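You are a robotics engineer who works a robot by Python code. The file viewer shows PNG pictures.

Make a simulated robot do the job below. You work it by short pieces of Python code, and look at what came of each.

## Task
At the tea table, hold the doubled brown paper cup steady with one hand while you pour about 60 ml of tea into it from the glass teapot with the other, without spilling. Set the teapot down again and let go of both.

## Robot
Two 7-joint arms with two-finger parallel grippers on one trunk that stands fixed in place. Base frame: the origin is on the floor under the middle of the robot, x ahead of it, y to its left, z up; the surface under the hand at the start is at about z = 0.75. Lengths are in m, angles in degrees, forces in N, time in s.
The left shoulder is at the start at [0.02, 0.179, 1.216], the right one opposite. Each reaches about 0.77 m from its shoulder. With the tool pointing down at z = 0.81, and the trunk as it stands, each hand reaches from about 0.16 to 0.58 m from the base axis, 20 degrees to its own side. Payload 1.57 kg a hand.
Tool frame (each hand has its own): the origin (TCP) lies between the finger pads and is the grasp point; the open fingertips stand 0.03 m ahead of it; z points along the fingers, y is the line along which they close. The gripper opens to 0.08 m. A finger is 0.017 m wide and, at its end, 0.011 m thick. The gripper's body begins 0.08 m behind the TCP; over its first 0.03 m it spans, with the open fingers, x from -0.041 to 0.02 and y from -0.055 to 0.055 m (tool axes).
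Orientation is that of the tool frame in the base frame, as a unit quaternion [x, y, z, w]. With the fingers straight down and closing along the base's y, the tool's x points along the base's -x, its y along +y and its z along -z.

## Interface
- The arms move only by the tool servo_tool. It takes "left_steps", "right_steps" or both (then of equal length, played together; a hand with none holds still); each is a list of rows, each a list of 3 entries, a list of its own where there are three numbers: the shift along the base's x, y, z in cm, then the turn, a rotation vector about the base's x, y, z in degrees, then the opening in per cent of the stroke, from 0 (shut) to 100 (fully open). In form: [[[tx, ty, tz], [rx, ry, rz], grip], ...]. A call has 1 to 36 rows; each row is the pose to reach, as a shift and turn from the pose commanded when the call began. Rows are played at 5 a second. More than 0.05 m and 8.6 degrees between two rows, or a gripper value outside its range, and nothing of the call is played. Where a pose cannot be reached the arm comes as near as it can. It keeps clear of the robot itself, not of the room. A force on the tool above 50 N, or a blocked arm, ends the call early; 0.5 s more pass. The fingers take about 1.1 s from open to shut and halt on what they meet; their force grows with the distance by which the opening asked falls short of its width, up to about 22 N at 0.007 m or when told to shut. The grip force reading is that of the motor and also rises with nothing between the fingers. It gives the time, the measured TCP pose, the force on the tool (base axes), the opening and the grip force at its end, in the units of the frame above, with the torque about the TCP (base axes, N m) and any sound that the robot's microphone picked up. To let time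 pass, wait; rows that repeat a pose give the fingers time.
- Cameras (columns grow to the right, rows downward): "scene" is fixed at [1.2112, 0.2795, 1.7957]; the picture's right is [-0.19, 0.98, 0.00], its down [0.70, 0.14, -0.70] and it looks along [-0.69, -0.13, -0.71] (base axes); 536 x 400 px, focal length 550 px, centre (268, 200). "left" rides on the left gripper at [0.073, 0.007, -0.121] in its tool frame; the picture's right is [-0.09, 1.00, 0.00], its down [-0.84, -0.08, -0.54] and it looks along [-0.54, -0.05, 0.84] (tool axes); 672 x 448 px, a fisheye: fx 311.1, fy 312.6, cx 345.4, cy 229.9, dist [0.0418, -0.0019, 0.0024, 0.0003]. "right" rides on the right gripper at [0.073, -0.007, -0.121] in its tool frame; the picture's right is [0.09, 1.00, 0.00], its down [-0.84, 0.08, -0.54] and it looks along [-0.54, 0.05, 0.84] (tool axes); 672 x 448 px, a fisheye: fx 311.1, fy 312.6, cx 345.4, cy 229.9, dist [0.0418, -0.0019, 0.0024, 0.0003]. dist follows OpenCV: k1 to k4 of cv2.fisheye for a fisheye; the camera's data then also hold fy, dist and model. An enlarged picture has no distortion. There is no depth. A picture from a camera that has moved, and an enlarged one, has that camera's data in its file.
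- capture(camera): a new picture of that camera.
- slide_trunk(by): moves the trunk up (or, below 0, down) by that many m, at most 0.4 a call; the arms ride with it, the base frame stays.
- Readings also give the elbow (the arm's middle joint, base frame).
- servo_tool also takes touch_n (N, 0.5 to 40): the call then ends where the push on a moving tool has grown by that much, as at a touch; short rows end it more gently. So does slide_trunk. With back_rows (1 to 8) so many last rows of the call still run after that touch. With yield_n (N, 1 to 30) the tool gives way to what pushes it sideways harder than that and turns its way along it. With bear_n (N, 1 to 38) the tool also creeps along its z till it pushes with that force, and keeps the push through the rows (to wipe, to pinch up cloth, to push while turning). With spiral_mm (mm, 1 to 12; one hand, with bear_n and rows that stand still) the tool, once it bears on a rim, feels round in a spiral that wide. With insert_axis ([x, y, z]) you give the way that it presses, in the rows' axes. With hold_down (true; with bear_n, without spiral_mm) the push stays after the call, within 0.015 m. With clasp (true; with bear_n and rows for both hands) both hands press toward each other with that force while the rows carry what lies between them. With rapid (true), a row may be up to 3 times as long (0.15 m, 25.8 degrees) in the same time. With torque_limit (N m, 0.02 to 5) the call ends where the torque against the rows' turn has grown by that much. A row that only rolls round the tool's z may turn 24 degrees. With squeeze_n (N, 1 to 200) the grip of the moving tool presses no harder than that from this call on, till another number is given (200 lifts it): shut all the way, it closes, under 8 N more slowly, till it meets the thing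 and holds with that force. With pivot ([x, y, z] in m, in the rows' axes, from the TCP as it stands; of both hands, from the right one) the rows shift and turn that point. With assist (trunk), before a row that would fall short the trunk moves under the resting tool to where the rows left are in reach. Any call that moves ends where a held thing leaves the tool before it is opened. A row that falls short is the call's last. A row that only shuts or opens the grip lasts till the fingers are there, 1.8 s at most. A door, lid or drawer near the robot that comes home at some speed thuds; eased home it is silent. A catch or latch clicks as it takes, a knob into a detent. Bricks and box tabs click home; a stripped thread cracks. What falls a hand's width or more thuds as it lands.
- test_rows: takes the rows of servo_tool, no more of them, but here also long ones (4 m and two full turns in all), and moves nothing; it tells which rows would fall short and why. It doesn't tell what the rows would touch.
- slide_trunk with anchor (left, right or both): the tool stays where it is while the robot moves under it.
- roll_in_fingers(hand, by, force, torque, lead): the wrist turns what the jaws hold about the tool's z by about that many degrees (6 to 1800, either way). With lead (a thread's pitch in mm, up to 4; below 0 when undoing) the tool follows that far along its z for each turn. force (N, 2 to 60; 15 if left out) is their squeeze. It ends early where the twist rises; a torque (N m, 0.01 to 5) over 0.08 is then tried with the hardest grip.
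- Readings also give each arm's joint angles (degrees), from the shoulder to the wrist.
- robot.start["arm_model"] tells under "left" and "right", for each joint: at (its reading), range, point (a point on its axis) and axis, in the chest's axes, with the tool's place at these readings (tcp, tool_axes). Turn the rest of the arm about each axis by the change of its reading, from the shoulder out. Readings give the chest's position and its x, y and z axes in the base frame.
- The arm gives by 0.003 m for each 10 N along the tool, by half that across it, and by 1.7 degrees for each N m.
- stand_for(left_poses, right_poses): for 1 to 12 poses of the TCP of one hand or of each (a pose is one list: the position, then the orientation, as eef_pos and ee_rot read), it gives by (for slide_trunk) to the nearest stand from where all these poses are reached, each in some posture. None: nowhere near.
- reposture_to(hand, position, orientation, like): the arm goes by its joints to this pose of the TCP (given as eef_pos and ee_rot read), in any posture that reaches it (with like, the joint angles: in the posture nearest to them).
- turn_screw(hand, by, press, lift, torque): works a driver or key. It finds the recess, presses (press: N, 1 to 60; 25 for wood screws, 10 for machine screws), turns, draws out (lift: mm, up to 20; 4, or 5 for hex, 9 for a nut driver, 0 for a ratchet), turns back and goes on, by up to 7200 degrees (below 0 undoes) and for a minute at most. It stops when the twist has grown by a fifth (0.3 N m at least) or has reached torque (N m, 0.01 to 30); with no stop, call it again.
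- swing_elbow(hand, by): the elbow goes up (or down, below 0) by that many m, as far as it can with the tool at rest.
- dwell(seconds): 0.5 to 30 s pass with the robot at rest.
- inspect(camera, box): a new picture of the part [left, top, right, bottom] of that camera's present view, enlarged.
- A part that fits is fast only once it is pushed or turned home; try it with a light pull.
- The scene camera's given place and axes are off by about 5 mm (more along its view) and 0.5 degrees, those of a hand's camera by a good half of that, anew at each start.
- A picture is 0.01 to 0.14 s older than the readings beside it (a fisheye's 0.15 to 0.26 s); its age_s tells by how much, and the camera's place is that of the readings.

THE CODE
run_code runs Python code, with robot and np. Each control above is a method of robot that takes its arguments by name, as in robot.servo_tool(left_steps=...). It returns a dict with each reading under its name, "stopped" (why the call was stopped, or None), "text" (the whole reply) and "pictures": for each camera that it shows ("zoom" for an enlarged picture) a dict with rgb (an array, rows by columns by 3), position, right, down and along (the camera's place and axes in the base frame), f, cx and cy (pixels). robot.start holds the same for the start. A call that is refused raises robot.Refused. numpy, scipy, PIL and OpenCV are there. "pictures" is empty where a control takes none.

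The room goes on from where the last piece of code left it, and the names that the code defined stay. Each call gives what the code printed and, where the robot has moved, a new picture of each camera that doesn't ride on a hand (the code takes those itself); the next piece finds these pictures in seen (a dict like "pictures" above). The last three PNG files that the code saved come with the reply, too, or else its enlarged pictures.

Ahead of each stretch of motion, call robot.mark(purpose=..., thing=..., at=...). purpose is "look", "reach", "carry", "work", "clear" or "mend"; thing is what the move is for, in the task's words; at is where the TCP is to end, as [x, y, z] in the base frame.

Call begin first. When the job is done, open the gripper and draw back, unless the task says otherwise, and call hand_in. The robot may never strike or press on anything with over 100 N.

Request:
begin()

```text
The code runs in /workdir/runs/start0.
clock: 0.0
left_eef_pos: [0.4567, 0.3164, 1.1252]
left_ee_rot: [0.001, 1.0, 0.0, 0.0]
left_force: [-0.2, 0.1, 0.1]
left_wrist_torque: [-0.02, -0.01, 0.02]
left_finger_gap: 0.08
left_grip_force: 0.0
left_joint angles: [88.8, 51.3, -63.0, 77.3, 83.1, -115.2, 24.3]
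left_elbow: [0.2226, 0.3893, 1.2251]
right_eef_pos: [0.3927, -0.0735, 1.1803]
right_ee_rot: [0.0, 1.0, 0.001, 0.0]
right_force: [0.3, 0.1, 0.1]
right_wrist_torque: [0.02, -0.01, -0.01]
right_finger_gap: 0.0799
right_grip_force: 0.0
right_joint angles: [99.6, 27.7, -68.4, 93.5, 101.0, -115.2, 69.8]
right_elbow: [0.2831, -0.2942, 1.2726]
trunk travel left (down, up): [-0.269, 0.301]
chest position: [-0.0005, 0.0002, 1.2153]
chest axes: [[1.0, 0.0, 0.0], [0.0, 1.0, 0.0], [0.0, 0.0, 1.0]]
at 0 s; pictures: scene
```

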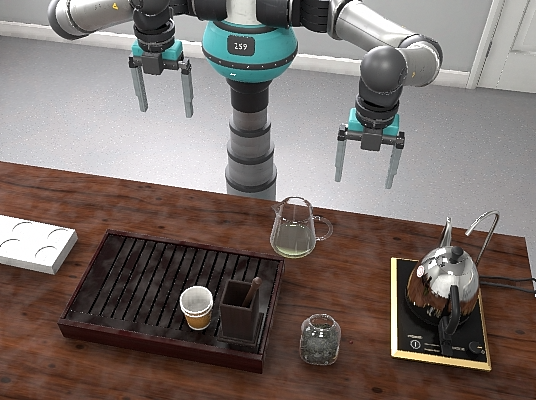

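```python
from PIL import Image
import json
print(robot.start.keys())
print(robot.start['text'])
print(robot.start['arm_model'])
def save(p,name): Image.fromarray(p['rgb']).save(name)
r=robot.inspect(camera='scene',box=[255,180,345,270]); print(r['text']); zp=r['pictures']['zoom']; save(zp,'a.png')
print({k:v for k,v in zp.items() if k!='rgb'}, zp['rgb'].shape)
r=robot.inspect(camera='scene',box=[165,260,275,350]); zc=r['pictures']['zoom']; save(zc,'b.png')
r=robot.inspect(camera='scene',box=[0,130,536,400]); za=r['pictures']['zoom']; save(za,'c.png')
```

```text
dict_keys(['stopped', 'text', 'clock', 'left_eef_pos', 'left_ee_rot', 'left_force', 'left_wrist_torque', 'left_finger_gap', 'left_grip_force', 'left_joint angles', 'left_elbow', 'right_eef_pos', 'right_ee_rot', 'right_force', 'right_wrist_torque', 'right_finger_gap', 'right_grip_force', 'right_joint angles', 'right_elbow', 'trunk travel left (down, up)', 'chest position', 'chest axes', 'pictures', 'arm_model'])
clock: 0.0
left_eef_pos: [0.4567, 0.3164, 1.1252]
left_ee_rot: [0.001, 1.0, 0.0, 0.0]
left_force: [-0.2, 0.1, 0.1]
left_wrist_torque: [-0.02, -0.01, 0.02]
left_finger_gap: 0.08
left_grip_force: 0.0
left_joint angles: [88.8, 51.3, -63.0, 77.3, 83.1, -115.2, 24.3]
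left_elbow: [0.2226, 0.3893, 1.2251]
right_eef_pos: [0.3927, -0.0735, 1.1803]
right_ee_rot: [0.0, 1.0, 0.001, 0.0]
right_force: [0.3, 0.1, 0.1]
right_wrist_torque: [0.02, -0.01, -0.01]
right_finger_gap: 0.0799
right_grip_force: 0.0
right_joint angles: [99.6, 27.7, -68.4, 93.5, 101.0, -115.2, 69.8]
right_elbow: [0.2831, -0.2942, 1.2726]
trunk travel left (down, up): [-0.269, 0.301]
chest position: [-0.0005, 0.0002, 1.2153]
chest axes: [[1.0, 0.0, 0.0], [0.0, 1.0, 0.0], [0.0, 0.0, 1.0]]
{'left': {'at': [88.82, 51.34, -63.05, 77.33, 83.09, -115.17, 24.27], 'range': [[-66.0, 170.0], [-23.0, 147.0], [-147.0, 147.0], [2.0, 144.0], [-164.0, 164.0], [-115.0, 115.0], [-172.0, 172.0]], 'point': [[0.02, 0.1132, 0.0], [0.02, 0.1792, 0.0], [0.0746, 0.2474, -0.0011], [0.2218, 0.3909, 0.0087], [0.3057, 0.3839, 0.0422], [0.4565, 0.3159, 0.1199], [0.4565, 0.3159, 0.0649]], 'axis': [[0.0, -1.0, 0.0], [0.0206, 0.0, 0.9998], [-0.6245, -0.7809, 0.0129], [0.3355, -0.2831, -0.8985], [-0.8251, 0.372, -0.4253], [-0.411, -0.9116, 0.0], [0.0, 0.0, 1.0]], 'slides': [False, False, False, False, False, False, False], 'tcp': [0.4565, 0.3159, -0.0901], 'tool_axes': [[-1.0, 0.0, 0.0], [0.0, 1.0, 0.0], [0.0, 0.0, -1.0]]}, 'right': {'at': [99.57, 27.7, -68.4, 93.49, 101.03, -115.17, 69.84], 'range': [[-66.0, 170.0], [-23.0, 147.0], [-147.0, 147.0], [2.0, 144.0], [-164.0, 164.0], [-115.0, 115.0], [-172.0, 172.0]], 'point': [[0.02, -0.1132, 0.0], [0.02, -0.1792, 0.0], [0.0963, -0.2198, 0.0129], [0.2846, -0.2913, 0.0552], [0.3366, -0.2299, 0.0967], [0.3935, -0.0745, 0.1744], [0.3935, -0.0745, 0.1194]], 'axis': [[0.0, -1.0, 0.0], [0.1663, 0.0, -0.9861], [0.8731, -0.4648, 0.1472], [-0.3233, -0.326, 0.8884], [0.3111, 0.85, 0.4251], [0.939, -0.3438, 0.0002], [0.0002, -0.0002, -1.0]], 'slides': [False, False, False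, False, False, False, False], 'tcp': [0.3935, -0.0745, -0.0356], 'tool_axes': [[-1.0, -0.0008, -0.0002], [-0.0008, 1.0, -0.0002], [0.0002, -0.0002, -1.0]]}}
4.44 times; it has an f, cx and cy of its own
{'position': array([1.2112, 0.2795, 1.7957]), 'right': array([-0.1917,  0.9814,  0.    ]), 'down': array([ 0.7018,  0.1371, -0.6991]), 'along': array([-0.6861, -0.134 , -0.715 ]), 'f': 2442.2, 'cx': 125.8, 'cy': 88.9, 'age_s': 0.104} (400, 536, 3)
at 0 s; pictures: a.png, b.png, c.png
```

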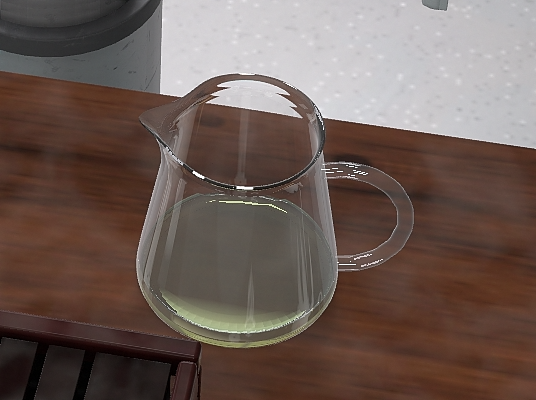

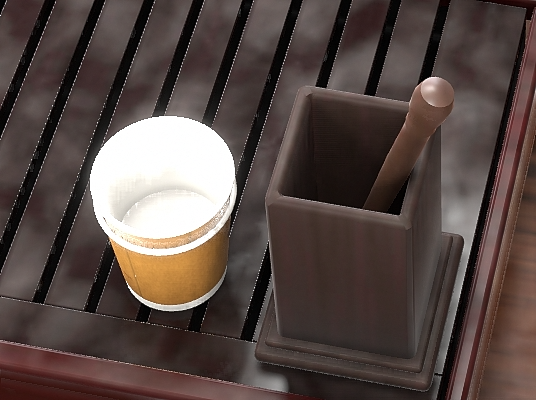

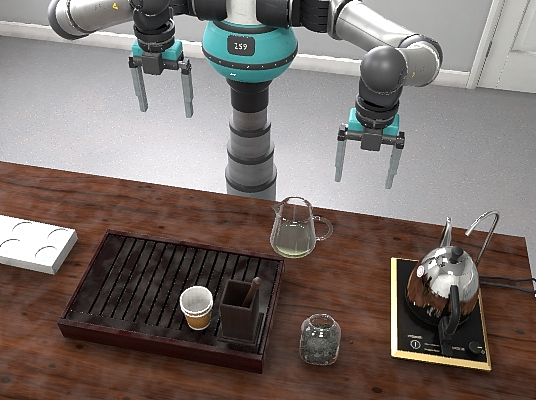

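```python
S0=robot.start['pictures']['scene']
print({k:v for k,v in S0.items() if k!='rgb'})
r=robot.capture(camera='left'); L0=r['pictures']['left']; save(L0,'a.png'); print({k:v for k,v in L0.items() if k!='rgb'})
r=robot.capture(camera='right'); R0=r['pictures']['right']; save(R0,'b.png'); print({k:v for k,v in R0.items() if k!='rgb'})
```

```text
{'position': array([1.2112, 0.2795, 1.7957]), 'right': array([-0.1917,  0.9814,  0.    ]), 'down': array([ 0.7018,  0.1371, -0.6991]), 'along': array([-0.6861, -0.134 , -0.715 ]), 'f': 549.5, 'cx': 268.0, 'cy': 200.0, 'age_s': 0.104}
{'position': array([0.3849, 0.3224, 1.2481]), 'right': array([0.092 , 0.9958, 0.    ]), 'down': array([ 0.8359, -0.0772,  0.5434]), 'along': array([ 0.5411, -0.0499, -0.8395]), 'f': 311.1, 'cx': 345.4, 'cy': 229.9, 'fy': 312.6, 'dist': array([ 0.0418, -0.0019,  0.0024,  0.0003]), 'model': 'fisheye', 'age_s': 0.18}
{'position': array([ 0.3209, -0.0819,  1.3024]), 'right': array([-9.440e-02,  9.956e-01, -7.000e-04]), 'down': array([0.8367, 0.0798, 0.5417]), 'along': array([ 0.5394,  0.0505, -0.8405]), 'f': 311.1, 'cx': 345.4, 'cy': 229.9, 'fy': 312.6, 'dist': array([ 0.0418, -0.0019,  0.0024,  0.0003]), 'model': 'fisheye', 'age_s': 0.226}
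at 0 s; pictures: a.png, b.png
```

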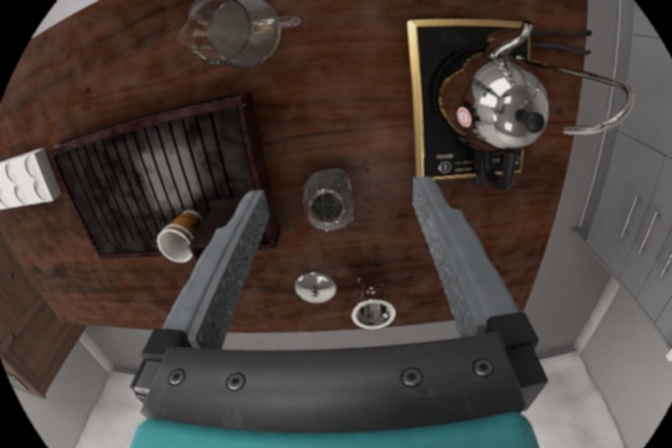

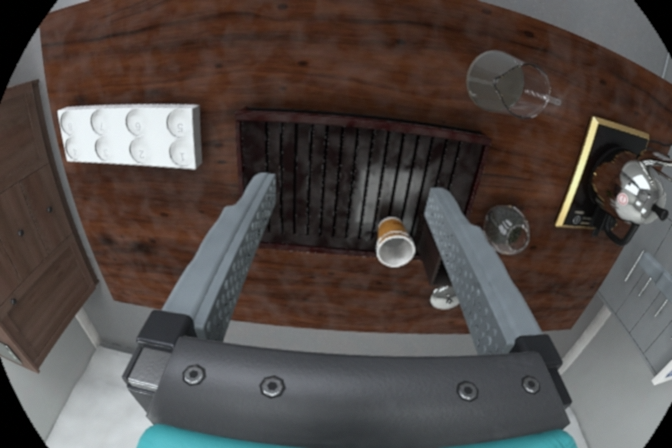

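```python
def info(p): print({k:v for k,v in p.items() if k!='rgb'}, p['rgb'].shape)
def zoom(cam,box,name=None):
    r=robot.inspect(camera=cam,box=box); z=r['pictures']['zoom']
    if name: save(z,name)
    return z
Lp=zoom('left',[165,0,315,100],'a.png'); info(Lp)
Rp=zoom('right',[455,40,575,130],'b.png'); info(Rp)
Rc=zoom('right',[355,205,455,280],'c.png'); info(Rc)
```

```text
{'position': array([0.3849, 0.3224, 1.2481]), 'right': array([0.092 , 0.9958, 0.    ]), 'down': array([ 0.8359, -0.0772,  0.5434]), 'along': array([ 0.5411, -0.0499, -0.8395]), 'f': 979.9, 'cx': 773.0, 'cy': 1041.1, 'age_s': 0.18} (672, 672, 3)
{'position': array([ 0.3209, -0.0819,  1.3024]), 'right': array([-9.440e-02,  9.956e-01, -7.000e-04]), 'down': array([0.8367, 0.0798, 0.5417]), 'along': array([ 0.5394,  0.0505, -0.8405]), 'f': 1046.7, 'cx': -395.3, 'cy': 954.3, 'age_s': 0.226} (672, 672, 3)
{'position': array([ 0.3209, -0.0819,  1.3024]), 'right': array([-9.440e-02,  9.956e-01, -7.000e-04]), 'down': array([0.8367, 0.0798, 0.5417]), 'along': array([ 0.5394,  0.0505, -0.8405]), 'f': 1989.6, 'cx': -61.5, 'cy': 251.4, 'age_s': 0.226} (672, 672, 3)
at 0 s; pictures: a.png, b.png, c.png
```

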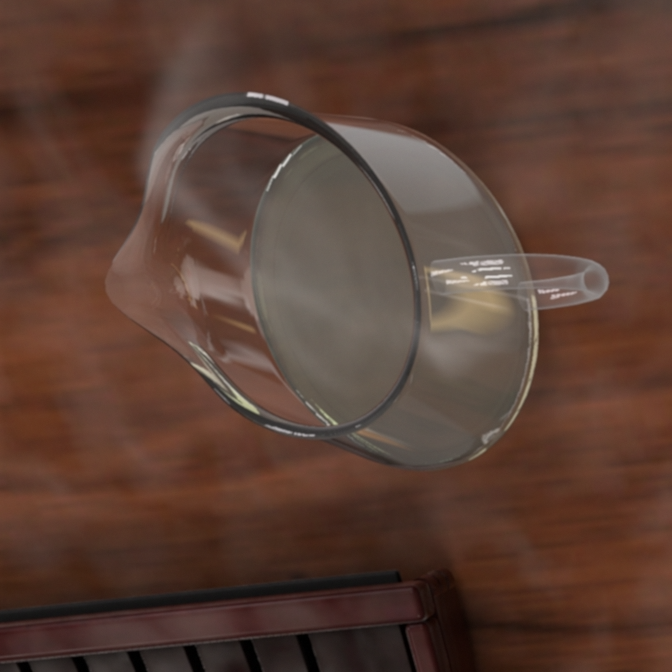

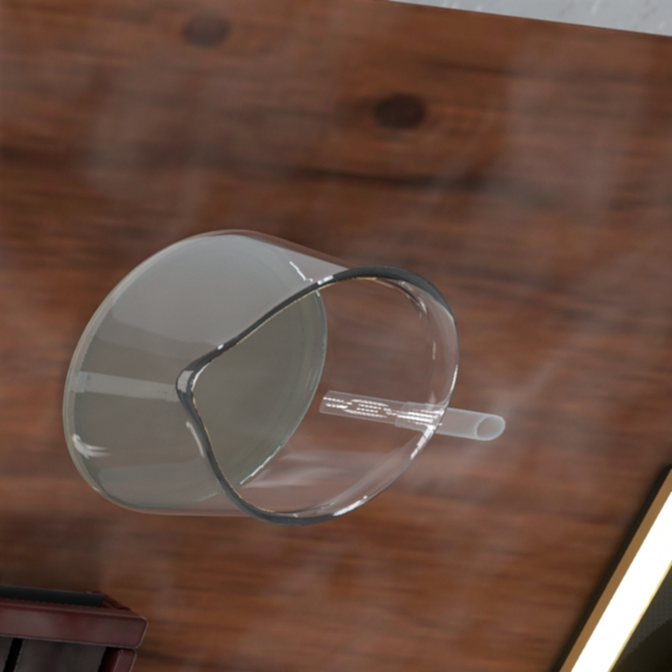

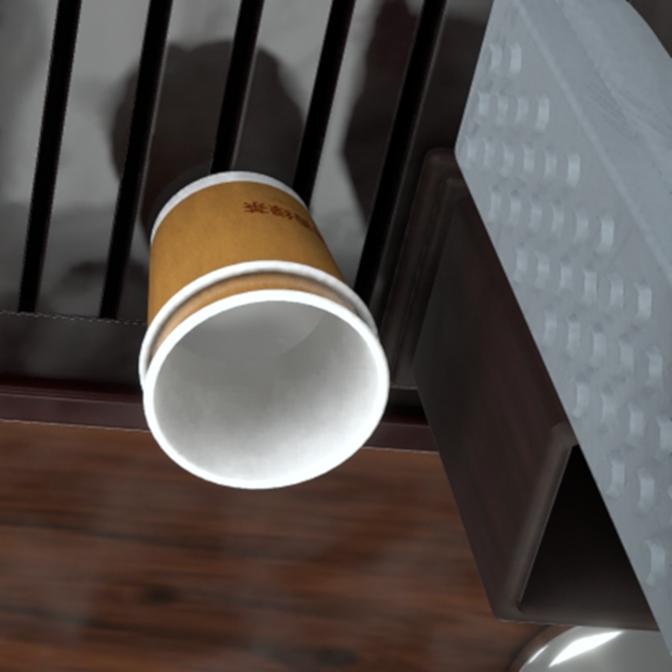

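```python
Lc=zoom('left',[145,195,245,275],'a.png'); info(Lc)
Sp=zoom('scene',[262,190,342,262],'b.png'); info(Sp)
Sc=zoom('scene',[165,278,229,338],'c.png'); info(Sc)
```

```text
{'position': array([0.3849, 0.3224, 1.2481]), 'right': array([0.092 , 0.9958, 0.    ]), 'down': array([ 0.8359, -0.0772,  0.5434]), 'along': array([ 0.5411, -0.0499, -0.8395]), 'f': 1651.1, 'cx': 1221.4, 'cy': 304.5, 'age_s': 0.18} (672, 672, 3)
{'position': array([1.2112, 0.2795, 1.7957]), 'right': array([-0.1917,  0.9814,  0.    ]), 'down': array([ 0.7018,  0.1371, -0.6991]), 'along': array([-0.6861, -0.134 , -0.715 ]), 'f': 3052.8, 'cx': 79.1, 'cy': 55.6, 'age_s': 0.104} (400, 536, 3)
{'position': array([1.2112, 0.2795, 1.7957]), 'right': array([-0.1917,  0.9814,  0.    ]), 'down': array([ 0.7018,  0.1371, -0.6991]), 'along': array([-0.6861, -0.134 , -0.715 ]), 'f': 3663.3, 'cx': 741.3, 'cy': -520.0, 'age_s': 0.104} (400, 536, 3)
at 0 s; pictures: a.png, b.png, c.png
```

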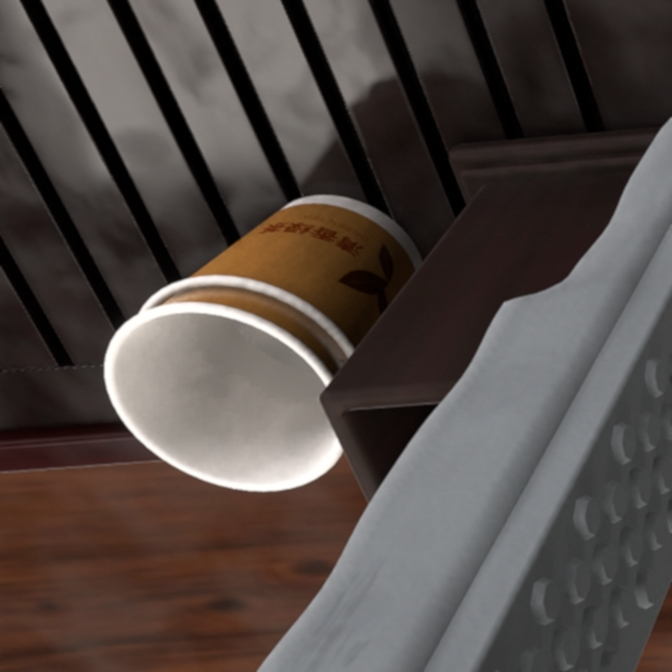

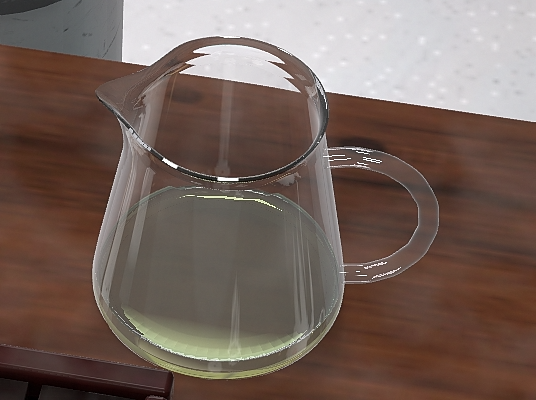

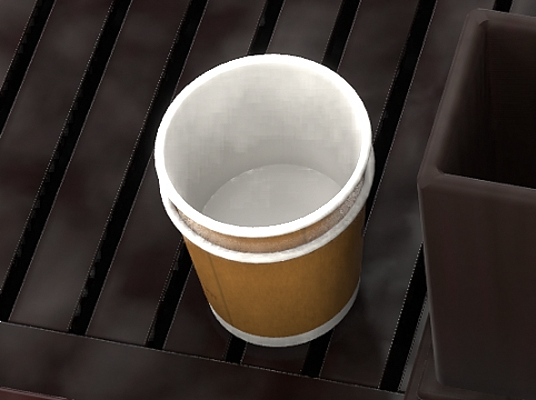

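```python
from scipy.optimize import least_squares
from scipy.spatial.transform import Rotation as Rot
import cv2
def ray(p,u,v):
    if p.get('model')=='fisheye':
        K=np.array([[p['f'],0,p['cx']],[0,p['fy'],p['cy']],[0,0,1.]])
        x,y=cv2.fisheye.undistortPoints(np.array([[[u,v]]],float),K,np.array(p['dist']))[0,0]
    else:
        x=(u-p['cx'])/p['f']; y=(v-p['cy'])/p['f']
    d=np.array(p['along'])+x*np.array(p['right'])+y*np.array(p['down'])
    return np.array(p['position']),d/np.linalg.norm(d)
def proj(p,P):
    P=np.atleast_2d(P)-np.array(p['position'])
    c=np.stack([P@p['right'],P@p['down'],P@p['along']],1)
    if p.get('model')=='fisheye':
        r=np.hypot(c[:,0],c[:,1]); th=np.arctan2(r,c[:,2]); k=p['dist']
        td=th*(1+k[0]*th**2+k[1]*th**4+k[2]*th**6+k[3]*th**8)
        return np.stack([p['cx']+p['f']*td*c[:,0]/r,p['cy']+p['fy']*td*c[:,1]/r],1)
    return np.stack([p['cx']+p['f']*c[:,0]/c[:,2],p['cy']+p['f']*c[:,1]/c[:,2]],1)
def tri(obs):
    A=np.zeros((3,3));b=np.zeros(3);rs=[]
    for p,u,v in obs:
        o,d=ray(p,u,v);M=np.eye(3)-np.outer(d,d);A+=M;b+=M@o;rs.append((o,M))
    X=np.linalg.solve(A,b)
    return X.round(4),[round(float(np.linalg.norm(M@(X-o))*1000),1) for o,M in rs]
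def onz(p,u,v,z):
    o,d=ray(p,u,v);return o+d*(z-o[2])/d[2]
def fitcircle(obs,x0,zfix=None):
    def res(x):
        z=x[2] if zfix is None else zfix
        return [np.linalg.norm(onz(p,u,v,z)[:2]-x[:2])-x[3] for p,pts in obs for u,v in pts]
    s=least_squares(res,x0); return s.x.round(4),(s.fun*1000).round(1)
print('spout',tri([(Sp,96,92),(Lp,106,285),(Rp,178,385)]))
cupS=[(272,54),(372,130),(155,160),(255,237),(200,76),(335,72),(338,208),(185,210)]
cupR=[(270,290),(389,378),(255,489),(143,398),(350,312),(175,463),(350,455),(180,325)]
cupL=[(104,368),(185,303),(260,491),(330,468),(150,452),(280,331),(122,325)]
print('cup rim',fitcircle([(Sc,cupS),(Rc,cupR),(Lc,cupL)],[0.55,0.0,0.85,0.035]))
potS=[(225,37),(328,115),(225,183),(290,55),(300,162),(160,163)]
potL=[(250,93),(424,290),(310,439),(380,180),(395,400),(190,108),(240,413)]
potR=[(375,266),(460,345),(295,526),(430,440),(375,498),(440,294),(250,514)]
print('pot rim',fitcircle([(Sp,potS),(Lp,potL),(Rp,potR)],[0.35,0.15,0.85,0.035]))
for z in (0.84,0.85,0.86):
  for ob in [(Sc,cupS),(Rc,cupR),(Lc,cupL)]: print(z,'cup',fitcircle([ob],[0.55,0.0,0.85,0.035],z))
for z in (0.84,0.85,0.86):
  for ob in [(Sp,potS),(Lp,potL),(Rp,potR)]: print(z,'pot',fitcircle([ob],[0.35,0.15,0.85,0.035],z))
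print('tray corner top', tri([(Sp,173,373),(Lp,420,578),(Rp,146,622)]))
print('holder corner', tri([(Sc,470,10),(Lc,321,398),(Rc,556,425)]))
print('holder corner2', tri([(Sc,419,180),(Rc,497,620)]))
```

```text
spout (array([0.336 , 0.1219, 0.87  ]), [7.1, 1.1, 6.6])
cup rim (array([0.6285, 0.0273, 0.8816, 0.0325]), array([-1.3, -6.3,  5.6,  1.8,  2.8, -5. , -2.5,  3.9,  1.5,  6.2, -0.2,
       -6.5,  4.7, -4.7,  4.2, -3.5,  1.3,  0.7, -1.5, -2.6,  1.2, -1.2,
        1.4]))
pot rim (array([0.338 , 0.179 , 0.8716, 0.0425]), array([-3.5, -7.1,  3.7, -8. , -2.5,  6.9, -1.8, -2. ,  0.1, -3.2, -1.8,
       -0.8,  0.9,  3.6,  8.6, -2.9,  6.6,  3.3,  7. , -6.9]))
0.84 cup (array([0.6047, 0.0105, 0.974 , 0.0335]), array([ 0.1, -0.2,  0.3,  0.2,  0.3, -0.3,  0.4, -0.8]))
0.84 cup (array([0.6572, 0.0448, 0.85  , 0.0356]), array([ 0.3, -0.1,  0.3, -0.2, -0.1,  0.1, -0.2, -0.1]))
0.84 cup (array([ 0.655 , -0.0084,  0.85  ,  0.0355]), array([-0.4,  0.2, -0.2, -0.1,  0.5,  0. , -0.1]))
0.85 cup (array([0.6111, 0.0133, 0.8471, 0.0332]), array([ 0.1, -0.2,  0.3,  0.2,  0.3, -0.3,  0.4, -0.8]))
0.85 cup (array([0.6499, 0.042 , 0.85  , 0.0349]), array([ 0.3, -0.1,  0.3, -0.2, -0.1,  0.1, -0.2, -0.1]))
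0.85 cup (array([ 6.484e-01, -3.000e-04,  8.182e-01,  3.470e-02]), array([-0.4,  0.2, -0.2, -0.1,  0.5,  0. , -0.1]))
0.86 cup (array([0.6174, 0.0161, 0.975 , 0.0328]), array([ 0.1, -0.2,  0.3,  0.2,  0.3, -0.3,  0.4, -0.8]))
0.86 cup (array([0.6427, 0.0393, 0.8346, 0.0341]), array([ 0.3, -0.1,  0.2, -0.2, -0.1,  0.1, -0.2, -0.1]))
0.86 cup (array([0.6418, 0.0078, 1.0956, 0.0338]), array([-0.4,  0.2, -0.2, -0.1,  0.5,  0. , -0.1]))
0.84 pot (array([0.3132, 0.169 , 0.8359, 0.0432]), array([ 0. ,  0.2, -0.1, -0.1, -0.1,  0.1]))
0.84 pot (array([0.3348, 0.165 , 0.85  , 0.0451]), array([-0. ,  0.7,  0. , -0.4, -0.4,  0.1,  0.1]))
0.84 pot (array([0.3348, 0.2066, 0.85  , 0.045 ]), array([ 0.3,  0.1,  0. , -0.2,  0.3, -0.4, -0.2]))
0.85 pot (array([0.3226, 0.1701, 0.8983, 0.0428]), array([ 0. ,  0.2, -0.1, -0.1, -0.1,  0.1]))
0.85 pot (array([0.336 , 0.1688, 0.8499, 0.044 ]), array([-0. ,  0.7,  0. , -0.4, -0.4,  0.1,  0.1]))
0.85 pot (array([0.3345, 0.2004, 0.85  , 0.0441]), array([ 0.3,  0.1,  0. , -0.2,  0.3, -0.4, -0.2]))
0.86 pot (array([0.3319, 0.1713, 0.8499, 0.0423]), array([ 0. ,  0.2, -0.1, -0.1, -0.1,  0.1]))
0.86 pot (array([0.3373, 0.1727, 0.8532, 0.0428]), array([-0. ,  0.7,  0. , -0.4, -0.4,  0.1,  0.1]))
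0.86 pot (array([0.3342, 0.1941, 0.85  , 0.0431]), array([ 0.3,  0.1,  0. , -0.1,  0.3, -0.4, -0.2]))
tray corner top (array([0.4316, 0.1733, 0.8106]), [7.5, 1.7, 6.5])
holder corner (array([0.5996, 0.0855, 0.9261]), [6.3, 0.9, 6.7])
holder corner2 (array([0.6611, 0.0866, 0.9279]), [6.3, 6.3])
at 0 s; pictures: none, as the robot has not moved
```

```python
Sgl=zoom('scene',[325,130,415,197],'a.png')
Sgr=zoom('scene',[120,58,210,125],'b.png')
for p,t in [(Sgl,robot.start['left_eef_pos']),(Sgr,robot.start['right_eef_pos'])]:
    t=np.array(t)
    print(proj(p,[t+[0,s*0.04,-0.03] for s in (-1,1)]),proj(p,[t+[0,s*0.051,-0.03] for s in (-1,1)]))
Sh=zoom('scene',[205,268,295,355],'c.png')
```

```text
[[115.27351581 288.24274144]
 [374.95369554 322.47085648]] [[ 79.99418188 283.59261719]
 [411.09220399 327.23422743]]
[[185.36896088 307.39337004]
 [419.62490055 335.67370121]] [[153.52340163 303.54884442]
 [452.20441091 339.6068324 ]]
at 0 s; pictures: a.png, b.png, c.png
```

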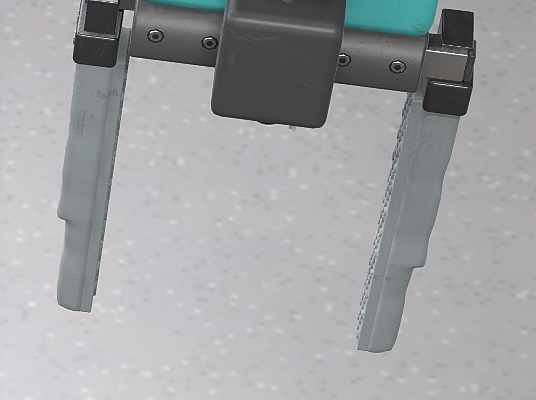

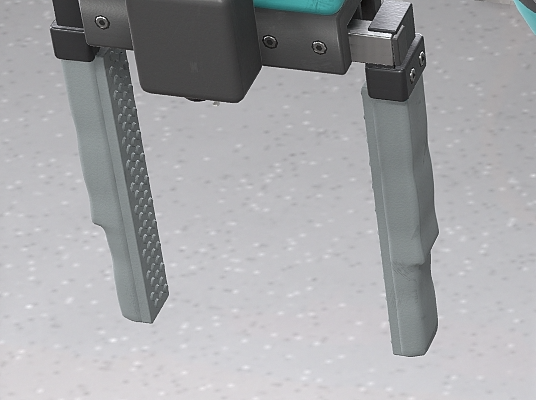

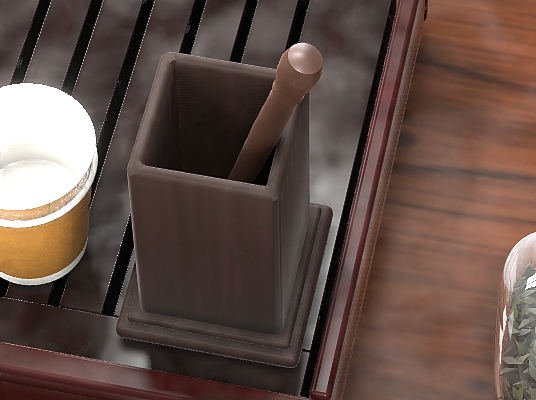

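```python
Lf1=zoom('left',[225,165,295,235]);Lf2=zoom('left',[395,160,465,230])
Rf1=zoom('right',[230,155,300,225]);Rf2=zoom('right',[405,170,475,240])
def grid(ps,name):
    Image.fromarray(np.hstack([p['rgb'] if isinstance(p,dict) else p for p in ps])).save(name)
def mark(p,Ps,col=(255,0,0),im=None,rad=2):
    im=p['rgb'].copy() if im is None else im
    for u,v in proj(p,Ps):
        if abs(u)<5000 and abs(v)<5000: cv2.circle(im,(int(round(u)),int(round(v))),rad,col,-1)
    return im
def tips(side,st=None):
    st=st or robot.start
    t=np.array(st[side+'_eef_pos']);R=Rot.from_quat(st[side+'_ee_rot'])
    return np.array([t+R.apply([a*0.0085,b*0.04,0.03]) for a in(-1,1) for b in(-1,1)])
grid([mark(Lf1,tips('left')),mark(Lf2,tips('left'))],'a.png')
grid([mark(Rf1,tips('right')),mark(Rf2,tips('right'))],'b.png')
for p,s in [(Lf1,'left'),(Lf2,'left'),(Rf1,'right'),(Rf2,'right')]: print(proj(p,tips(s)).round(0).tolist())
```

```text
[[501.0, 411.0], [1662.0, 318.0], [446.0, 185.0], [1673.0, 81.0]]
[[-931.0, 453.0], [230.0, 360.0], [-985.0, 227.0], [241.0, 123.0]]
[[439.0, 412.0], [1602.0, 511.0], [431.0, 174.0], [1660.0, 285.0]]
[[-1038.0, 287.0], [125.0, 386.0], [-1046.0, 49.0], [183.0, 160.0]]
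at 0 s; pictures: a.png, b.png
```

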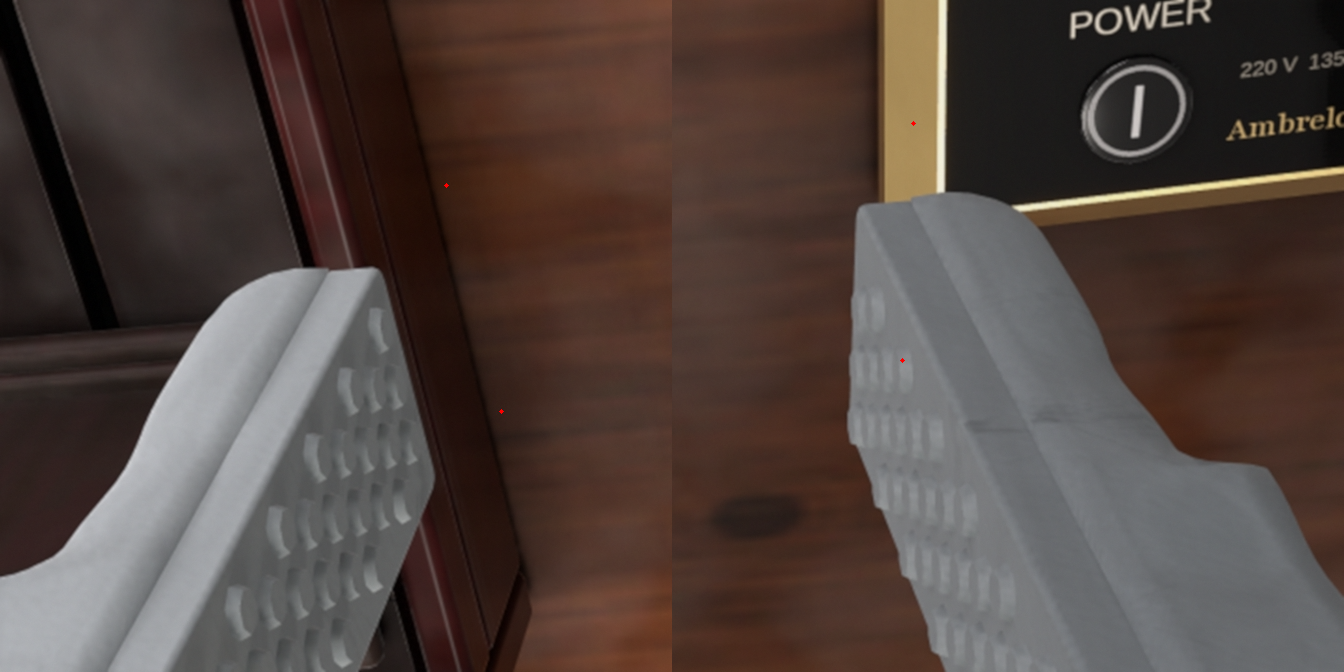

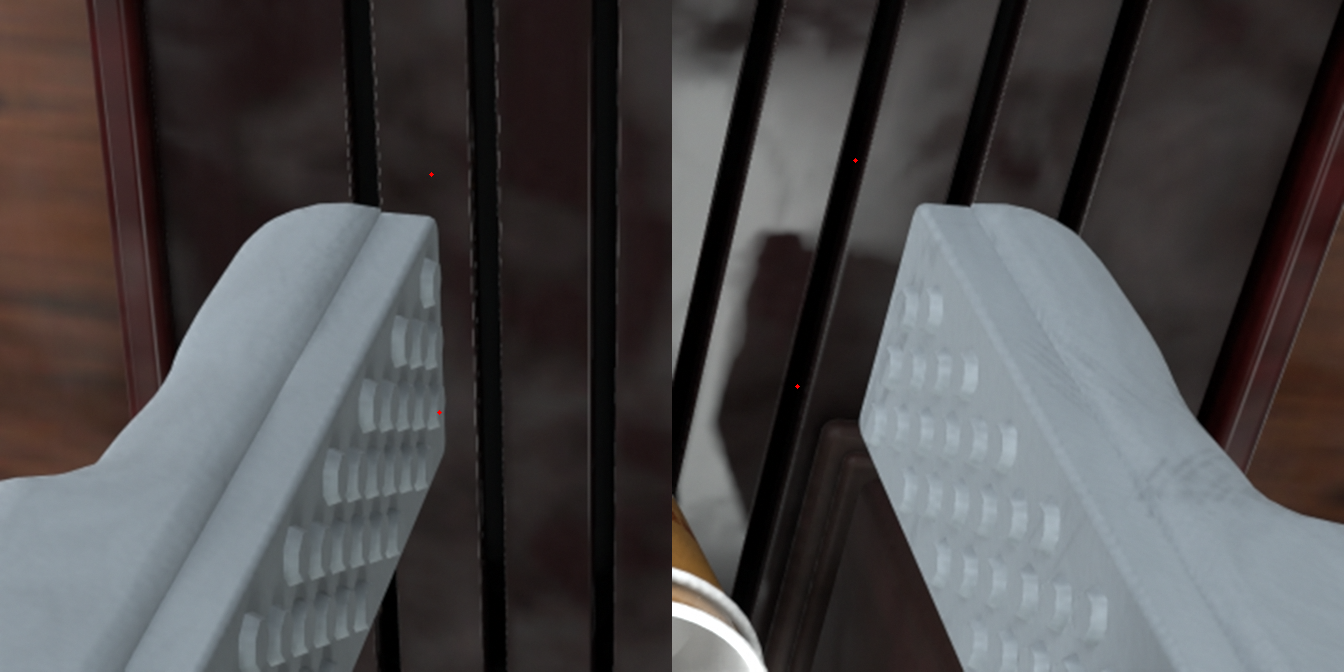

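```python
Sk=zoom('scene',[375,250,505,380]);Rk=zoom('right',[540,105,672,240]);Lk=zoom('left',[395,10,545,190])
def padto(im,h=672):
    o=np.zeros((h,im.shape[1],3),np.uint8);o[:im.shape[0]]=im;return o
save(Sk,'a.png');grid([Rk,Lk],'b.png')
```

```text
at 0 s; pictures: a.png, b.png
```

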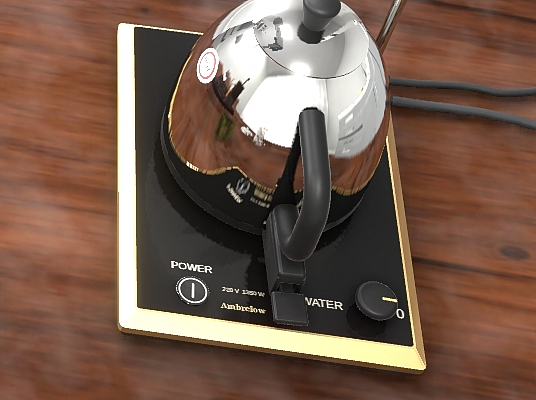

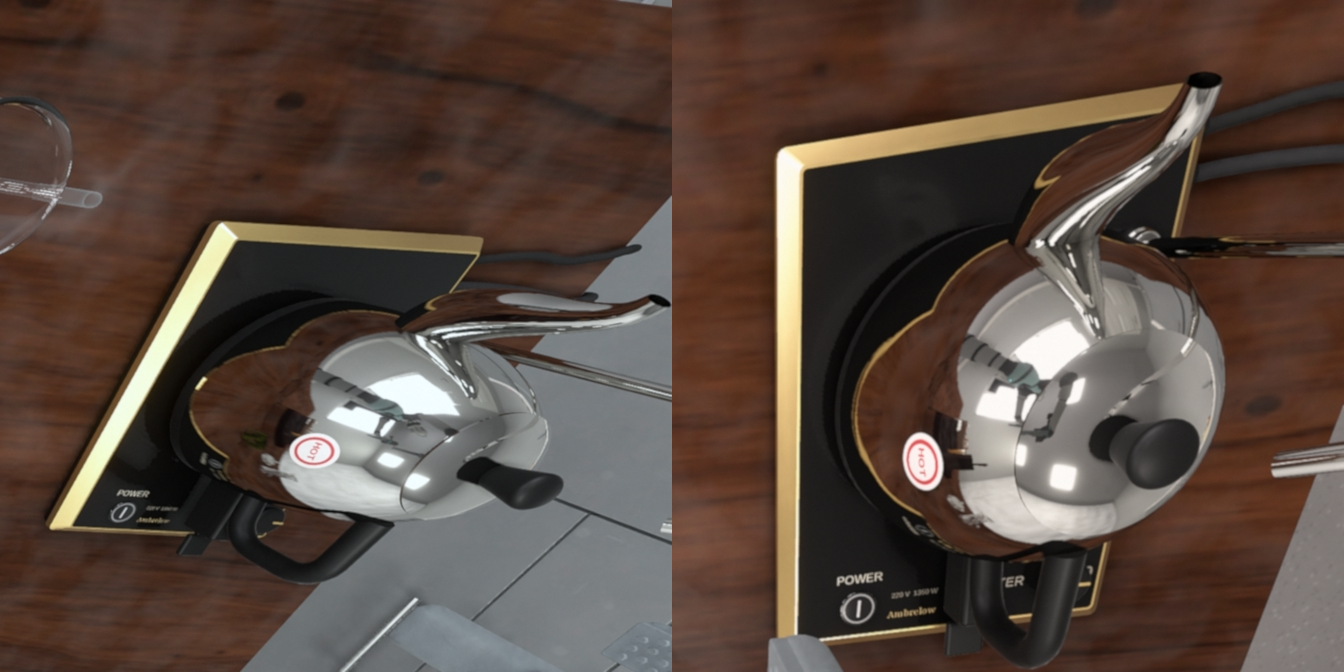

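```python
Sw=zoom('scene',[20,210,150,345]);Rw=zoom('right',[150,90,270,185]);Lw=zoom('left',[5,130,115,270])
save(Sw,'a.png');grid([Rw,Lw],'b.png')
```

```text
at 0 s; pictures: a.png, b.png
```

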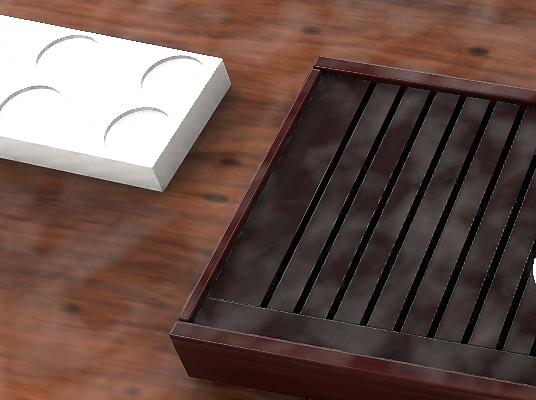

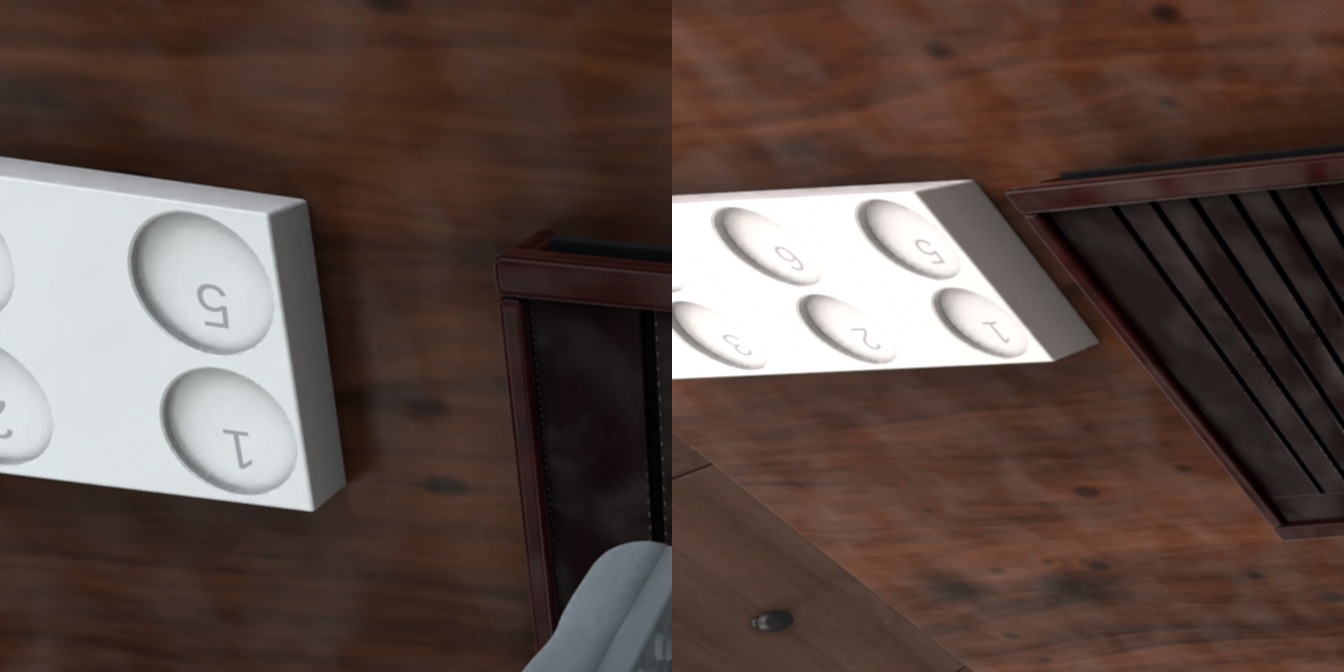

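```python
def camname(p):
    if 'cam' in p: return p['cam']
    pos=np.array(p['position'])
    if np.linalg.norm(pos-S0['position'])<0.01: return 'S'
    return 'L' if np.linalg.norm(pos-L0['position'])<0.01 else 'R'
def corr(p,C=None):
    C=CAL if C is None else C
    c=C[camname(p)]
    A=np.stack([p['right'],p['down'],p['along']],1)
    A2=A@Rot.from_rotvec(c[3:]).as_matrix()
    q=dict(p);q['cam']=camname(p);q['position']=np.array(p['position'])+A@c[:3];q['right'],q['down'],q['along']=A2.T
    return q
LM=[[(Sk,192,290),(Rk,122.5,512),(Lk,185,608)],
[(Sk,135,27),(Rk,236,239),(Lk,132,169)],
[(Sk,137,308),(Rk,72,526)],
[(Sk,208,66),(Rk,315,450),(Lk,250,461)],
[(Sw,221,58),(Rw,268,214),(Lw,246,191)],
[(Sw,153,168),(Rw,312,511),(Lw,381,361)],
[(Sw,231,83),(Rw,306,200),(Lw,302,180)],
[(Sw,163,191),(Rw,346,482),(Lw,426,342)],
[(Sw,215,198),(Rw,446,486)],
[(Sp,96,92),(Lp,106,285),(Rp,178,385)],
[(Sc,470,10),(Lc,321,398),(Rc,556,425)]]
# fingertip corners (cam, side, a, b, u, v)
FT=[(Lf1,'left',1,-1,378,268),(Lf1,'left',-1,-1,435,485),(Lf2,'left',1,1,186,206),(Lf2,'left',-1,1,178,440),
(Rf1,'right',1,-1,436,217),(Rf1,'right',-1,-1,444,452),(Rf2,'right',1,1,245,204),(Rf2,'right',-1,1,188,428),
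(Sgl,'left',-1,-1,91,312),(Sgl,'left',-1,1,358,350),(Sgr,'right',-1,-1,151,323),(Sgr,'right',1,-1,168,293),(Sgr,'right',-1,1,393,354)]
def angres(p,X,u,v):
    o,d=ray(p,u,v); e=X-o; e/=np.linalg.norm(e); return e-d
def unpack(x): return {'S':x[0:6],'L':x[6:12],'R':x[12:18]},x[18:21],{'left':x[21:24],'right':x[24:27]},x[27:].reshape(-1,3)
def res(x,verbose=False):
    C,fg,dh,P=unpack(x);r=[]
    def cc(p):
        q=corr(p,C)
        if q['cam']=='L': q['position']=q['position']+dh['left']
        if q['cam']=='R': q['position']=q['position']+dh['right']
        return q
    for i,(X,ob) in enumerate(zip(P,LM)):
        for p,u,v in ob: r+=list(angres(cc(p),X,u,v)/((0.0005 if camname(p)=='S' else 0.001)*(2 if i>=9 else 1)))
    for p,s,a,b,u,v in FT:
        X=np.array(robot.start[s+'_eef_pos'])+dh[s]+Rot.from_quat(robot.start[s+'_ee_rot']).apply([a*fg[0],b*fg[1],fg[2]])
        r+=list(angres(cc(p),X,u,v)/(0.0007 if camname(p)=='S' else 0.002))
    r+=list(C['S']/[.005,.005,.01,.009,.009,.009])+list(C['L']/[.003,.003,.005,.005,.005,.005])+list(C['R']/[.003,.003,.005,.005,.005,.005])
    r+=list((fg-[0.0085,0.04,0.03])/0.001)+list(dh['left']/0.0007)+list(dh['right']/0.0007)
    return np.array(r)
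x0=np.concatenate([np.zeros(18),[0.0085,0.04,0.03],np.zeros(6)]+[tri(o)[0] for o in LM])
s=least_squares(res,x0,x_scale=0.001)
CAL,fg,dh,P=unpack(s.x)
np.set_printoptions(suppress=True,precision=4,linewidth=150)
print(s.cost,len(s.fun));print(CAL,fg,dh);print(P);print(s.fun.round(1))
```

```text
15.755209822992464 159
{'S': array([ 0.0012, -0.002 ,  0.0041,  0.0002,  0.0055, -0.0046]), 'L': array([ 0.004 , -0.0046, -0.001 ,  0.0023,  0.0001, -0.0014]), 'R': array([-0.0012, -0.0025,  0.0046,  0.0038, -0.0059,  0.0003])} [0.0083 0.0407 0.0295] {'left': array([-0.    ,  0.0001,  0.0003]), 'right': array([ 0.    , -0.0001, -0.0003])}
[[ 0.5761  0.4749  0.7748]
 [ 0.3539  0.4311  0.7714]
 [ 0.5956  0.4395  0.773 ]
 [ 0.4673  0.4645  0.8791]
 [ 0.4263 -0.3451  0.7813]
 [ 0.5415 -0.3496  0.7818]
 [ 0.4262 -0.3447  0.7507]
 [ 0.5406 -0.3497  0.7503]
 [ 0.5384 -0.3069  0.7493]
 [ 0.3315  0.124   0.8649]
 [ 0.596   0.0869  0.9215]]
[-0.  -0.2 -0.  -0.2 -0.1 -0.1  0.1  0.2  0.1  0.2  0.1 -0.1 -0.1  0.2  0.2 -0.1 -0.2 -0.  -0.2  0.2  0.1  0.2 -0.3 -0.2 -0.2 -0.1  0.2  0.7 -0.4
 -0.3 -0.2  0.3  0.1  0.5  0.8 -0.9 -0.3 -0.1  0.  -0.1 -0.7  1.  -0.  -1.3  0.9  0.1  1.  -0.5 -0.   0.2 -0.4  0.   0.  -0.  -0.   0.  -0.  -0.
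 -0.1  0.1 -0.2  0.   0.1  0.5 -0.3  0.3 -0.4  0.3 -0.6 -0.   0.3 -0.1  0.  -0.3  0.1 -0.6  0.3  0.5  2.  -0.  -0.2 -1.7 -0.2 -0.1  0.2  0.2 -0.2
 -0.6 -0.3 -0.1  0.4  0.1  0.4  0.   0.  -0.  -0.  -0.2  0.   0.4  0.1  0.2 -0.7  0.2 -0.4 -0.3 -0.  -0.1  0.1  0.1  0.1 -0.2  0.2  0.   0.4 -0.3
  0.1  0.3  0.1 -0.3  0.  -0.3 -0.1 -0.   0.2 -0.1 -0.1  0.4 -0.1 -0.1 -0.4  0.3  0.2 -0.4  0.4  0.   0.6 -0.5  1.3 -1.5 -0.2  0.5  0.  -0.3 -0.4
 -0.8  0.9  0.8 -1.2  0.1 -0.2  0.7 -0.5 -0.   0.2  0.4  0.1 -0.2 -0.4]
at 0 s; pictures: none, as the robot has not moved
```

```python
for n in 'Sp Lp Rp Sc Lc Rc Sh Sk Lk Rk Sw Rw Lw zp zc'.split(): globals()['c'+n]=corr(globals()[n])
cS0,cL0,cR0=corr(S0),corr(L0),corr(R0)
print('cup rim',fitcircle([(cSc,cupS),(cRc,cupR),(cLc,cupL)],[0.55,0.0,0.85,0.035]))
print('pot rim',fitcircle([(cSp,potS),(cLp,potL),(cRp,potR)],[0.35,0.15,0.85,0.035]))
print('cup base',fitcircle([(cSc,[(275,347),(320,337),(230,333),(350,308)]),(cRc,[(235,171),(185,186),(290,189),(155,225)]),(cLc,[(330,195),(380,212),(410,240),(295,201)])],[0.62,0.03,0.8,0.025]))
print('cup rim2',fitcircle([(cSc,[(255,263),(310,251),(200,247),(355,212),(375,160)]),(cRc,[(265,261),(200,276),(335,279),(150,325)]),(cLc,[(215,275),(290,293),(165,287),(335,330)])],[0.62,0.03,0.86,0.035]))
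print('tray corner top', tri([(cSp,173,373),(cLp,420,578),(cRp,146,622)]))
print('holder corner2', tri([(cSc,419,180),(cRc,497,620)]))
print('holder top',[onz(cSh,u,v,0.9215) for u,v in [(163,52),(128,168),(278,192),(308,78)]])
print('pot widest',fitcircle([(cSp,[(92,275),(345,290)]),(cLp,[(430,469),(538,330),(500,440)]),(cRp,[(62,410),(100,490),(100,305),(170,244)])],[0.33,0.18,0.76,0.05]))
print('tea surf',fitcircle([(cSp,[(200,187),(270,196),(220,361),(290,345),(140,332),(135,205),(320,228)]),(cLp,[(250,260),(275,172),(285,380),(325,420)]),(cRp,[(327,335),(305,275),(280,445),(245,483)])],[0.33,0.18,0.78,0.05]))
```

```text
cup rim (array([0.6242, 0.0285, 0.8778, 0.0321]), array([ 0.1,  0.1, -0.1,  0.2, -0. , -0. ,  0.6, -0.9,  0.2, -0.3,  0.3,  0.1, -0.2,  0.4, -0.3,  0. , -0.4,  0.2, -0.3, -0.2,  0.4, -0. , -0.1]))
pot rim (array([0.3338, 0.1805, 0.868 , 0.0419]), array([-0.1, -0.7,  0.3, -0.7, -0.6,  1.1,  0. ,  0.6, -0.2, -0.4, -0.5,  0.2, -0.1,  0. ,  0.9, -0.2,  0.6,  0.6,  0.1, -0.9]))
cup base (array([0.6244, 0.0282, 0.8029, 0.0236]), array([-0.1,  0.3,  0.1,  0. ,  0. ,  0.1, -0.1, -0.3,  0.2, -0.1, -0.3,  0.1]))
cup rim2 (array([0.6241, 0.0282, 0.8634, 0.0319]), array([ 0.3,  0.1, -0. , -0.7,  0.6, -0.2,  0.2, -0.3, -0.2,  0.2,  0.6, -0.1, -0.6]))
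tray corner top (array([0.4275, 0.1756, 0.8049]), [0.9, 2.3, 2.1])
holder corner2 (array([0.6563, 0.0871, 0.9233]), [0.0, 0.0])
holder top [array([0.5952, 0.0862, 0.9215]), array([0.6543, 0.0862, 0.9215]), array([0.6535, 0.1485, 0.9215]), array([0.5963, 0.1491, 0.9215])]
pot widest (array([0.333 , 0.1804, 0.7583, 0.0558]), array([ 0.4,  0.2,  0. , -0.4,  0.6,  0.6, -1.1, -0.2, -0.2]))
tea surf (array([0.3347, 0.1803, 0.7656, 0.0522]), array([-3.3, -2.6, -0.3, -0.2, -1.8, -0.1, -0.2,  2.2,  2.4,  1.5, -1.2,  2.2,  0.6, -0.5,  1.3]))
at 0 s; pictures: none, as the robot has not moved
```

```python
def up(p,k,box=None,gain=1.0):
    q=dict(p);im=p['rgb']
    x0,y0=0,0
    if box: x0,y0,x1,y1=box; im=im[y0:y1,x0:x1]
    im=cv2.resize(im,None,fx=k,fy=k,interpolation=cv2.INTER_CUBIC)
    q['rgb']=np.clip(im.astype(float)*gain,0,255).astype(np.uint8)
    q['f']=p['f']*k;q['cx']=(p['cx']-x0)*k;q['cy']=(p['cy']-y0)*k
    return q
Sp2=corr(zoom('scene',[266,194,338,261]))
U=up(Sp2,3,[50,0,486,400],1.4);save(U,'a.png')
UL=up(cLp,2,[80,60,640,500],1.5);save(UL,'b.png')
UR=up(cRp,2.5,[40,200,540,550],1.4);save(UR,'c.png')
```

```text
at 0 s; pictures: a.png, b.png, c.png
```

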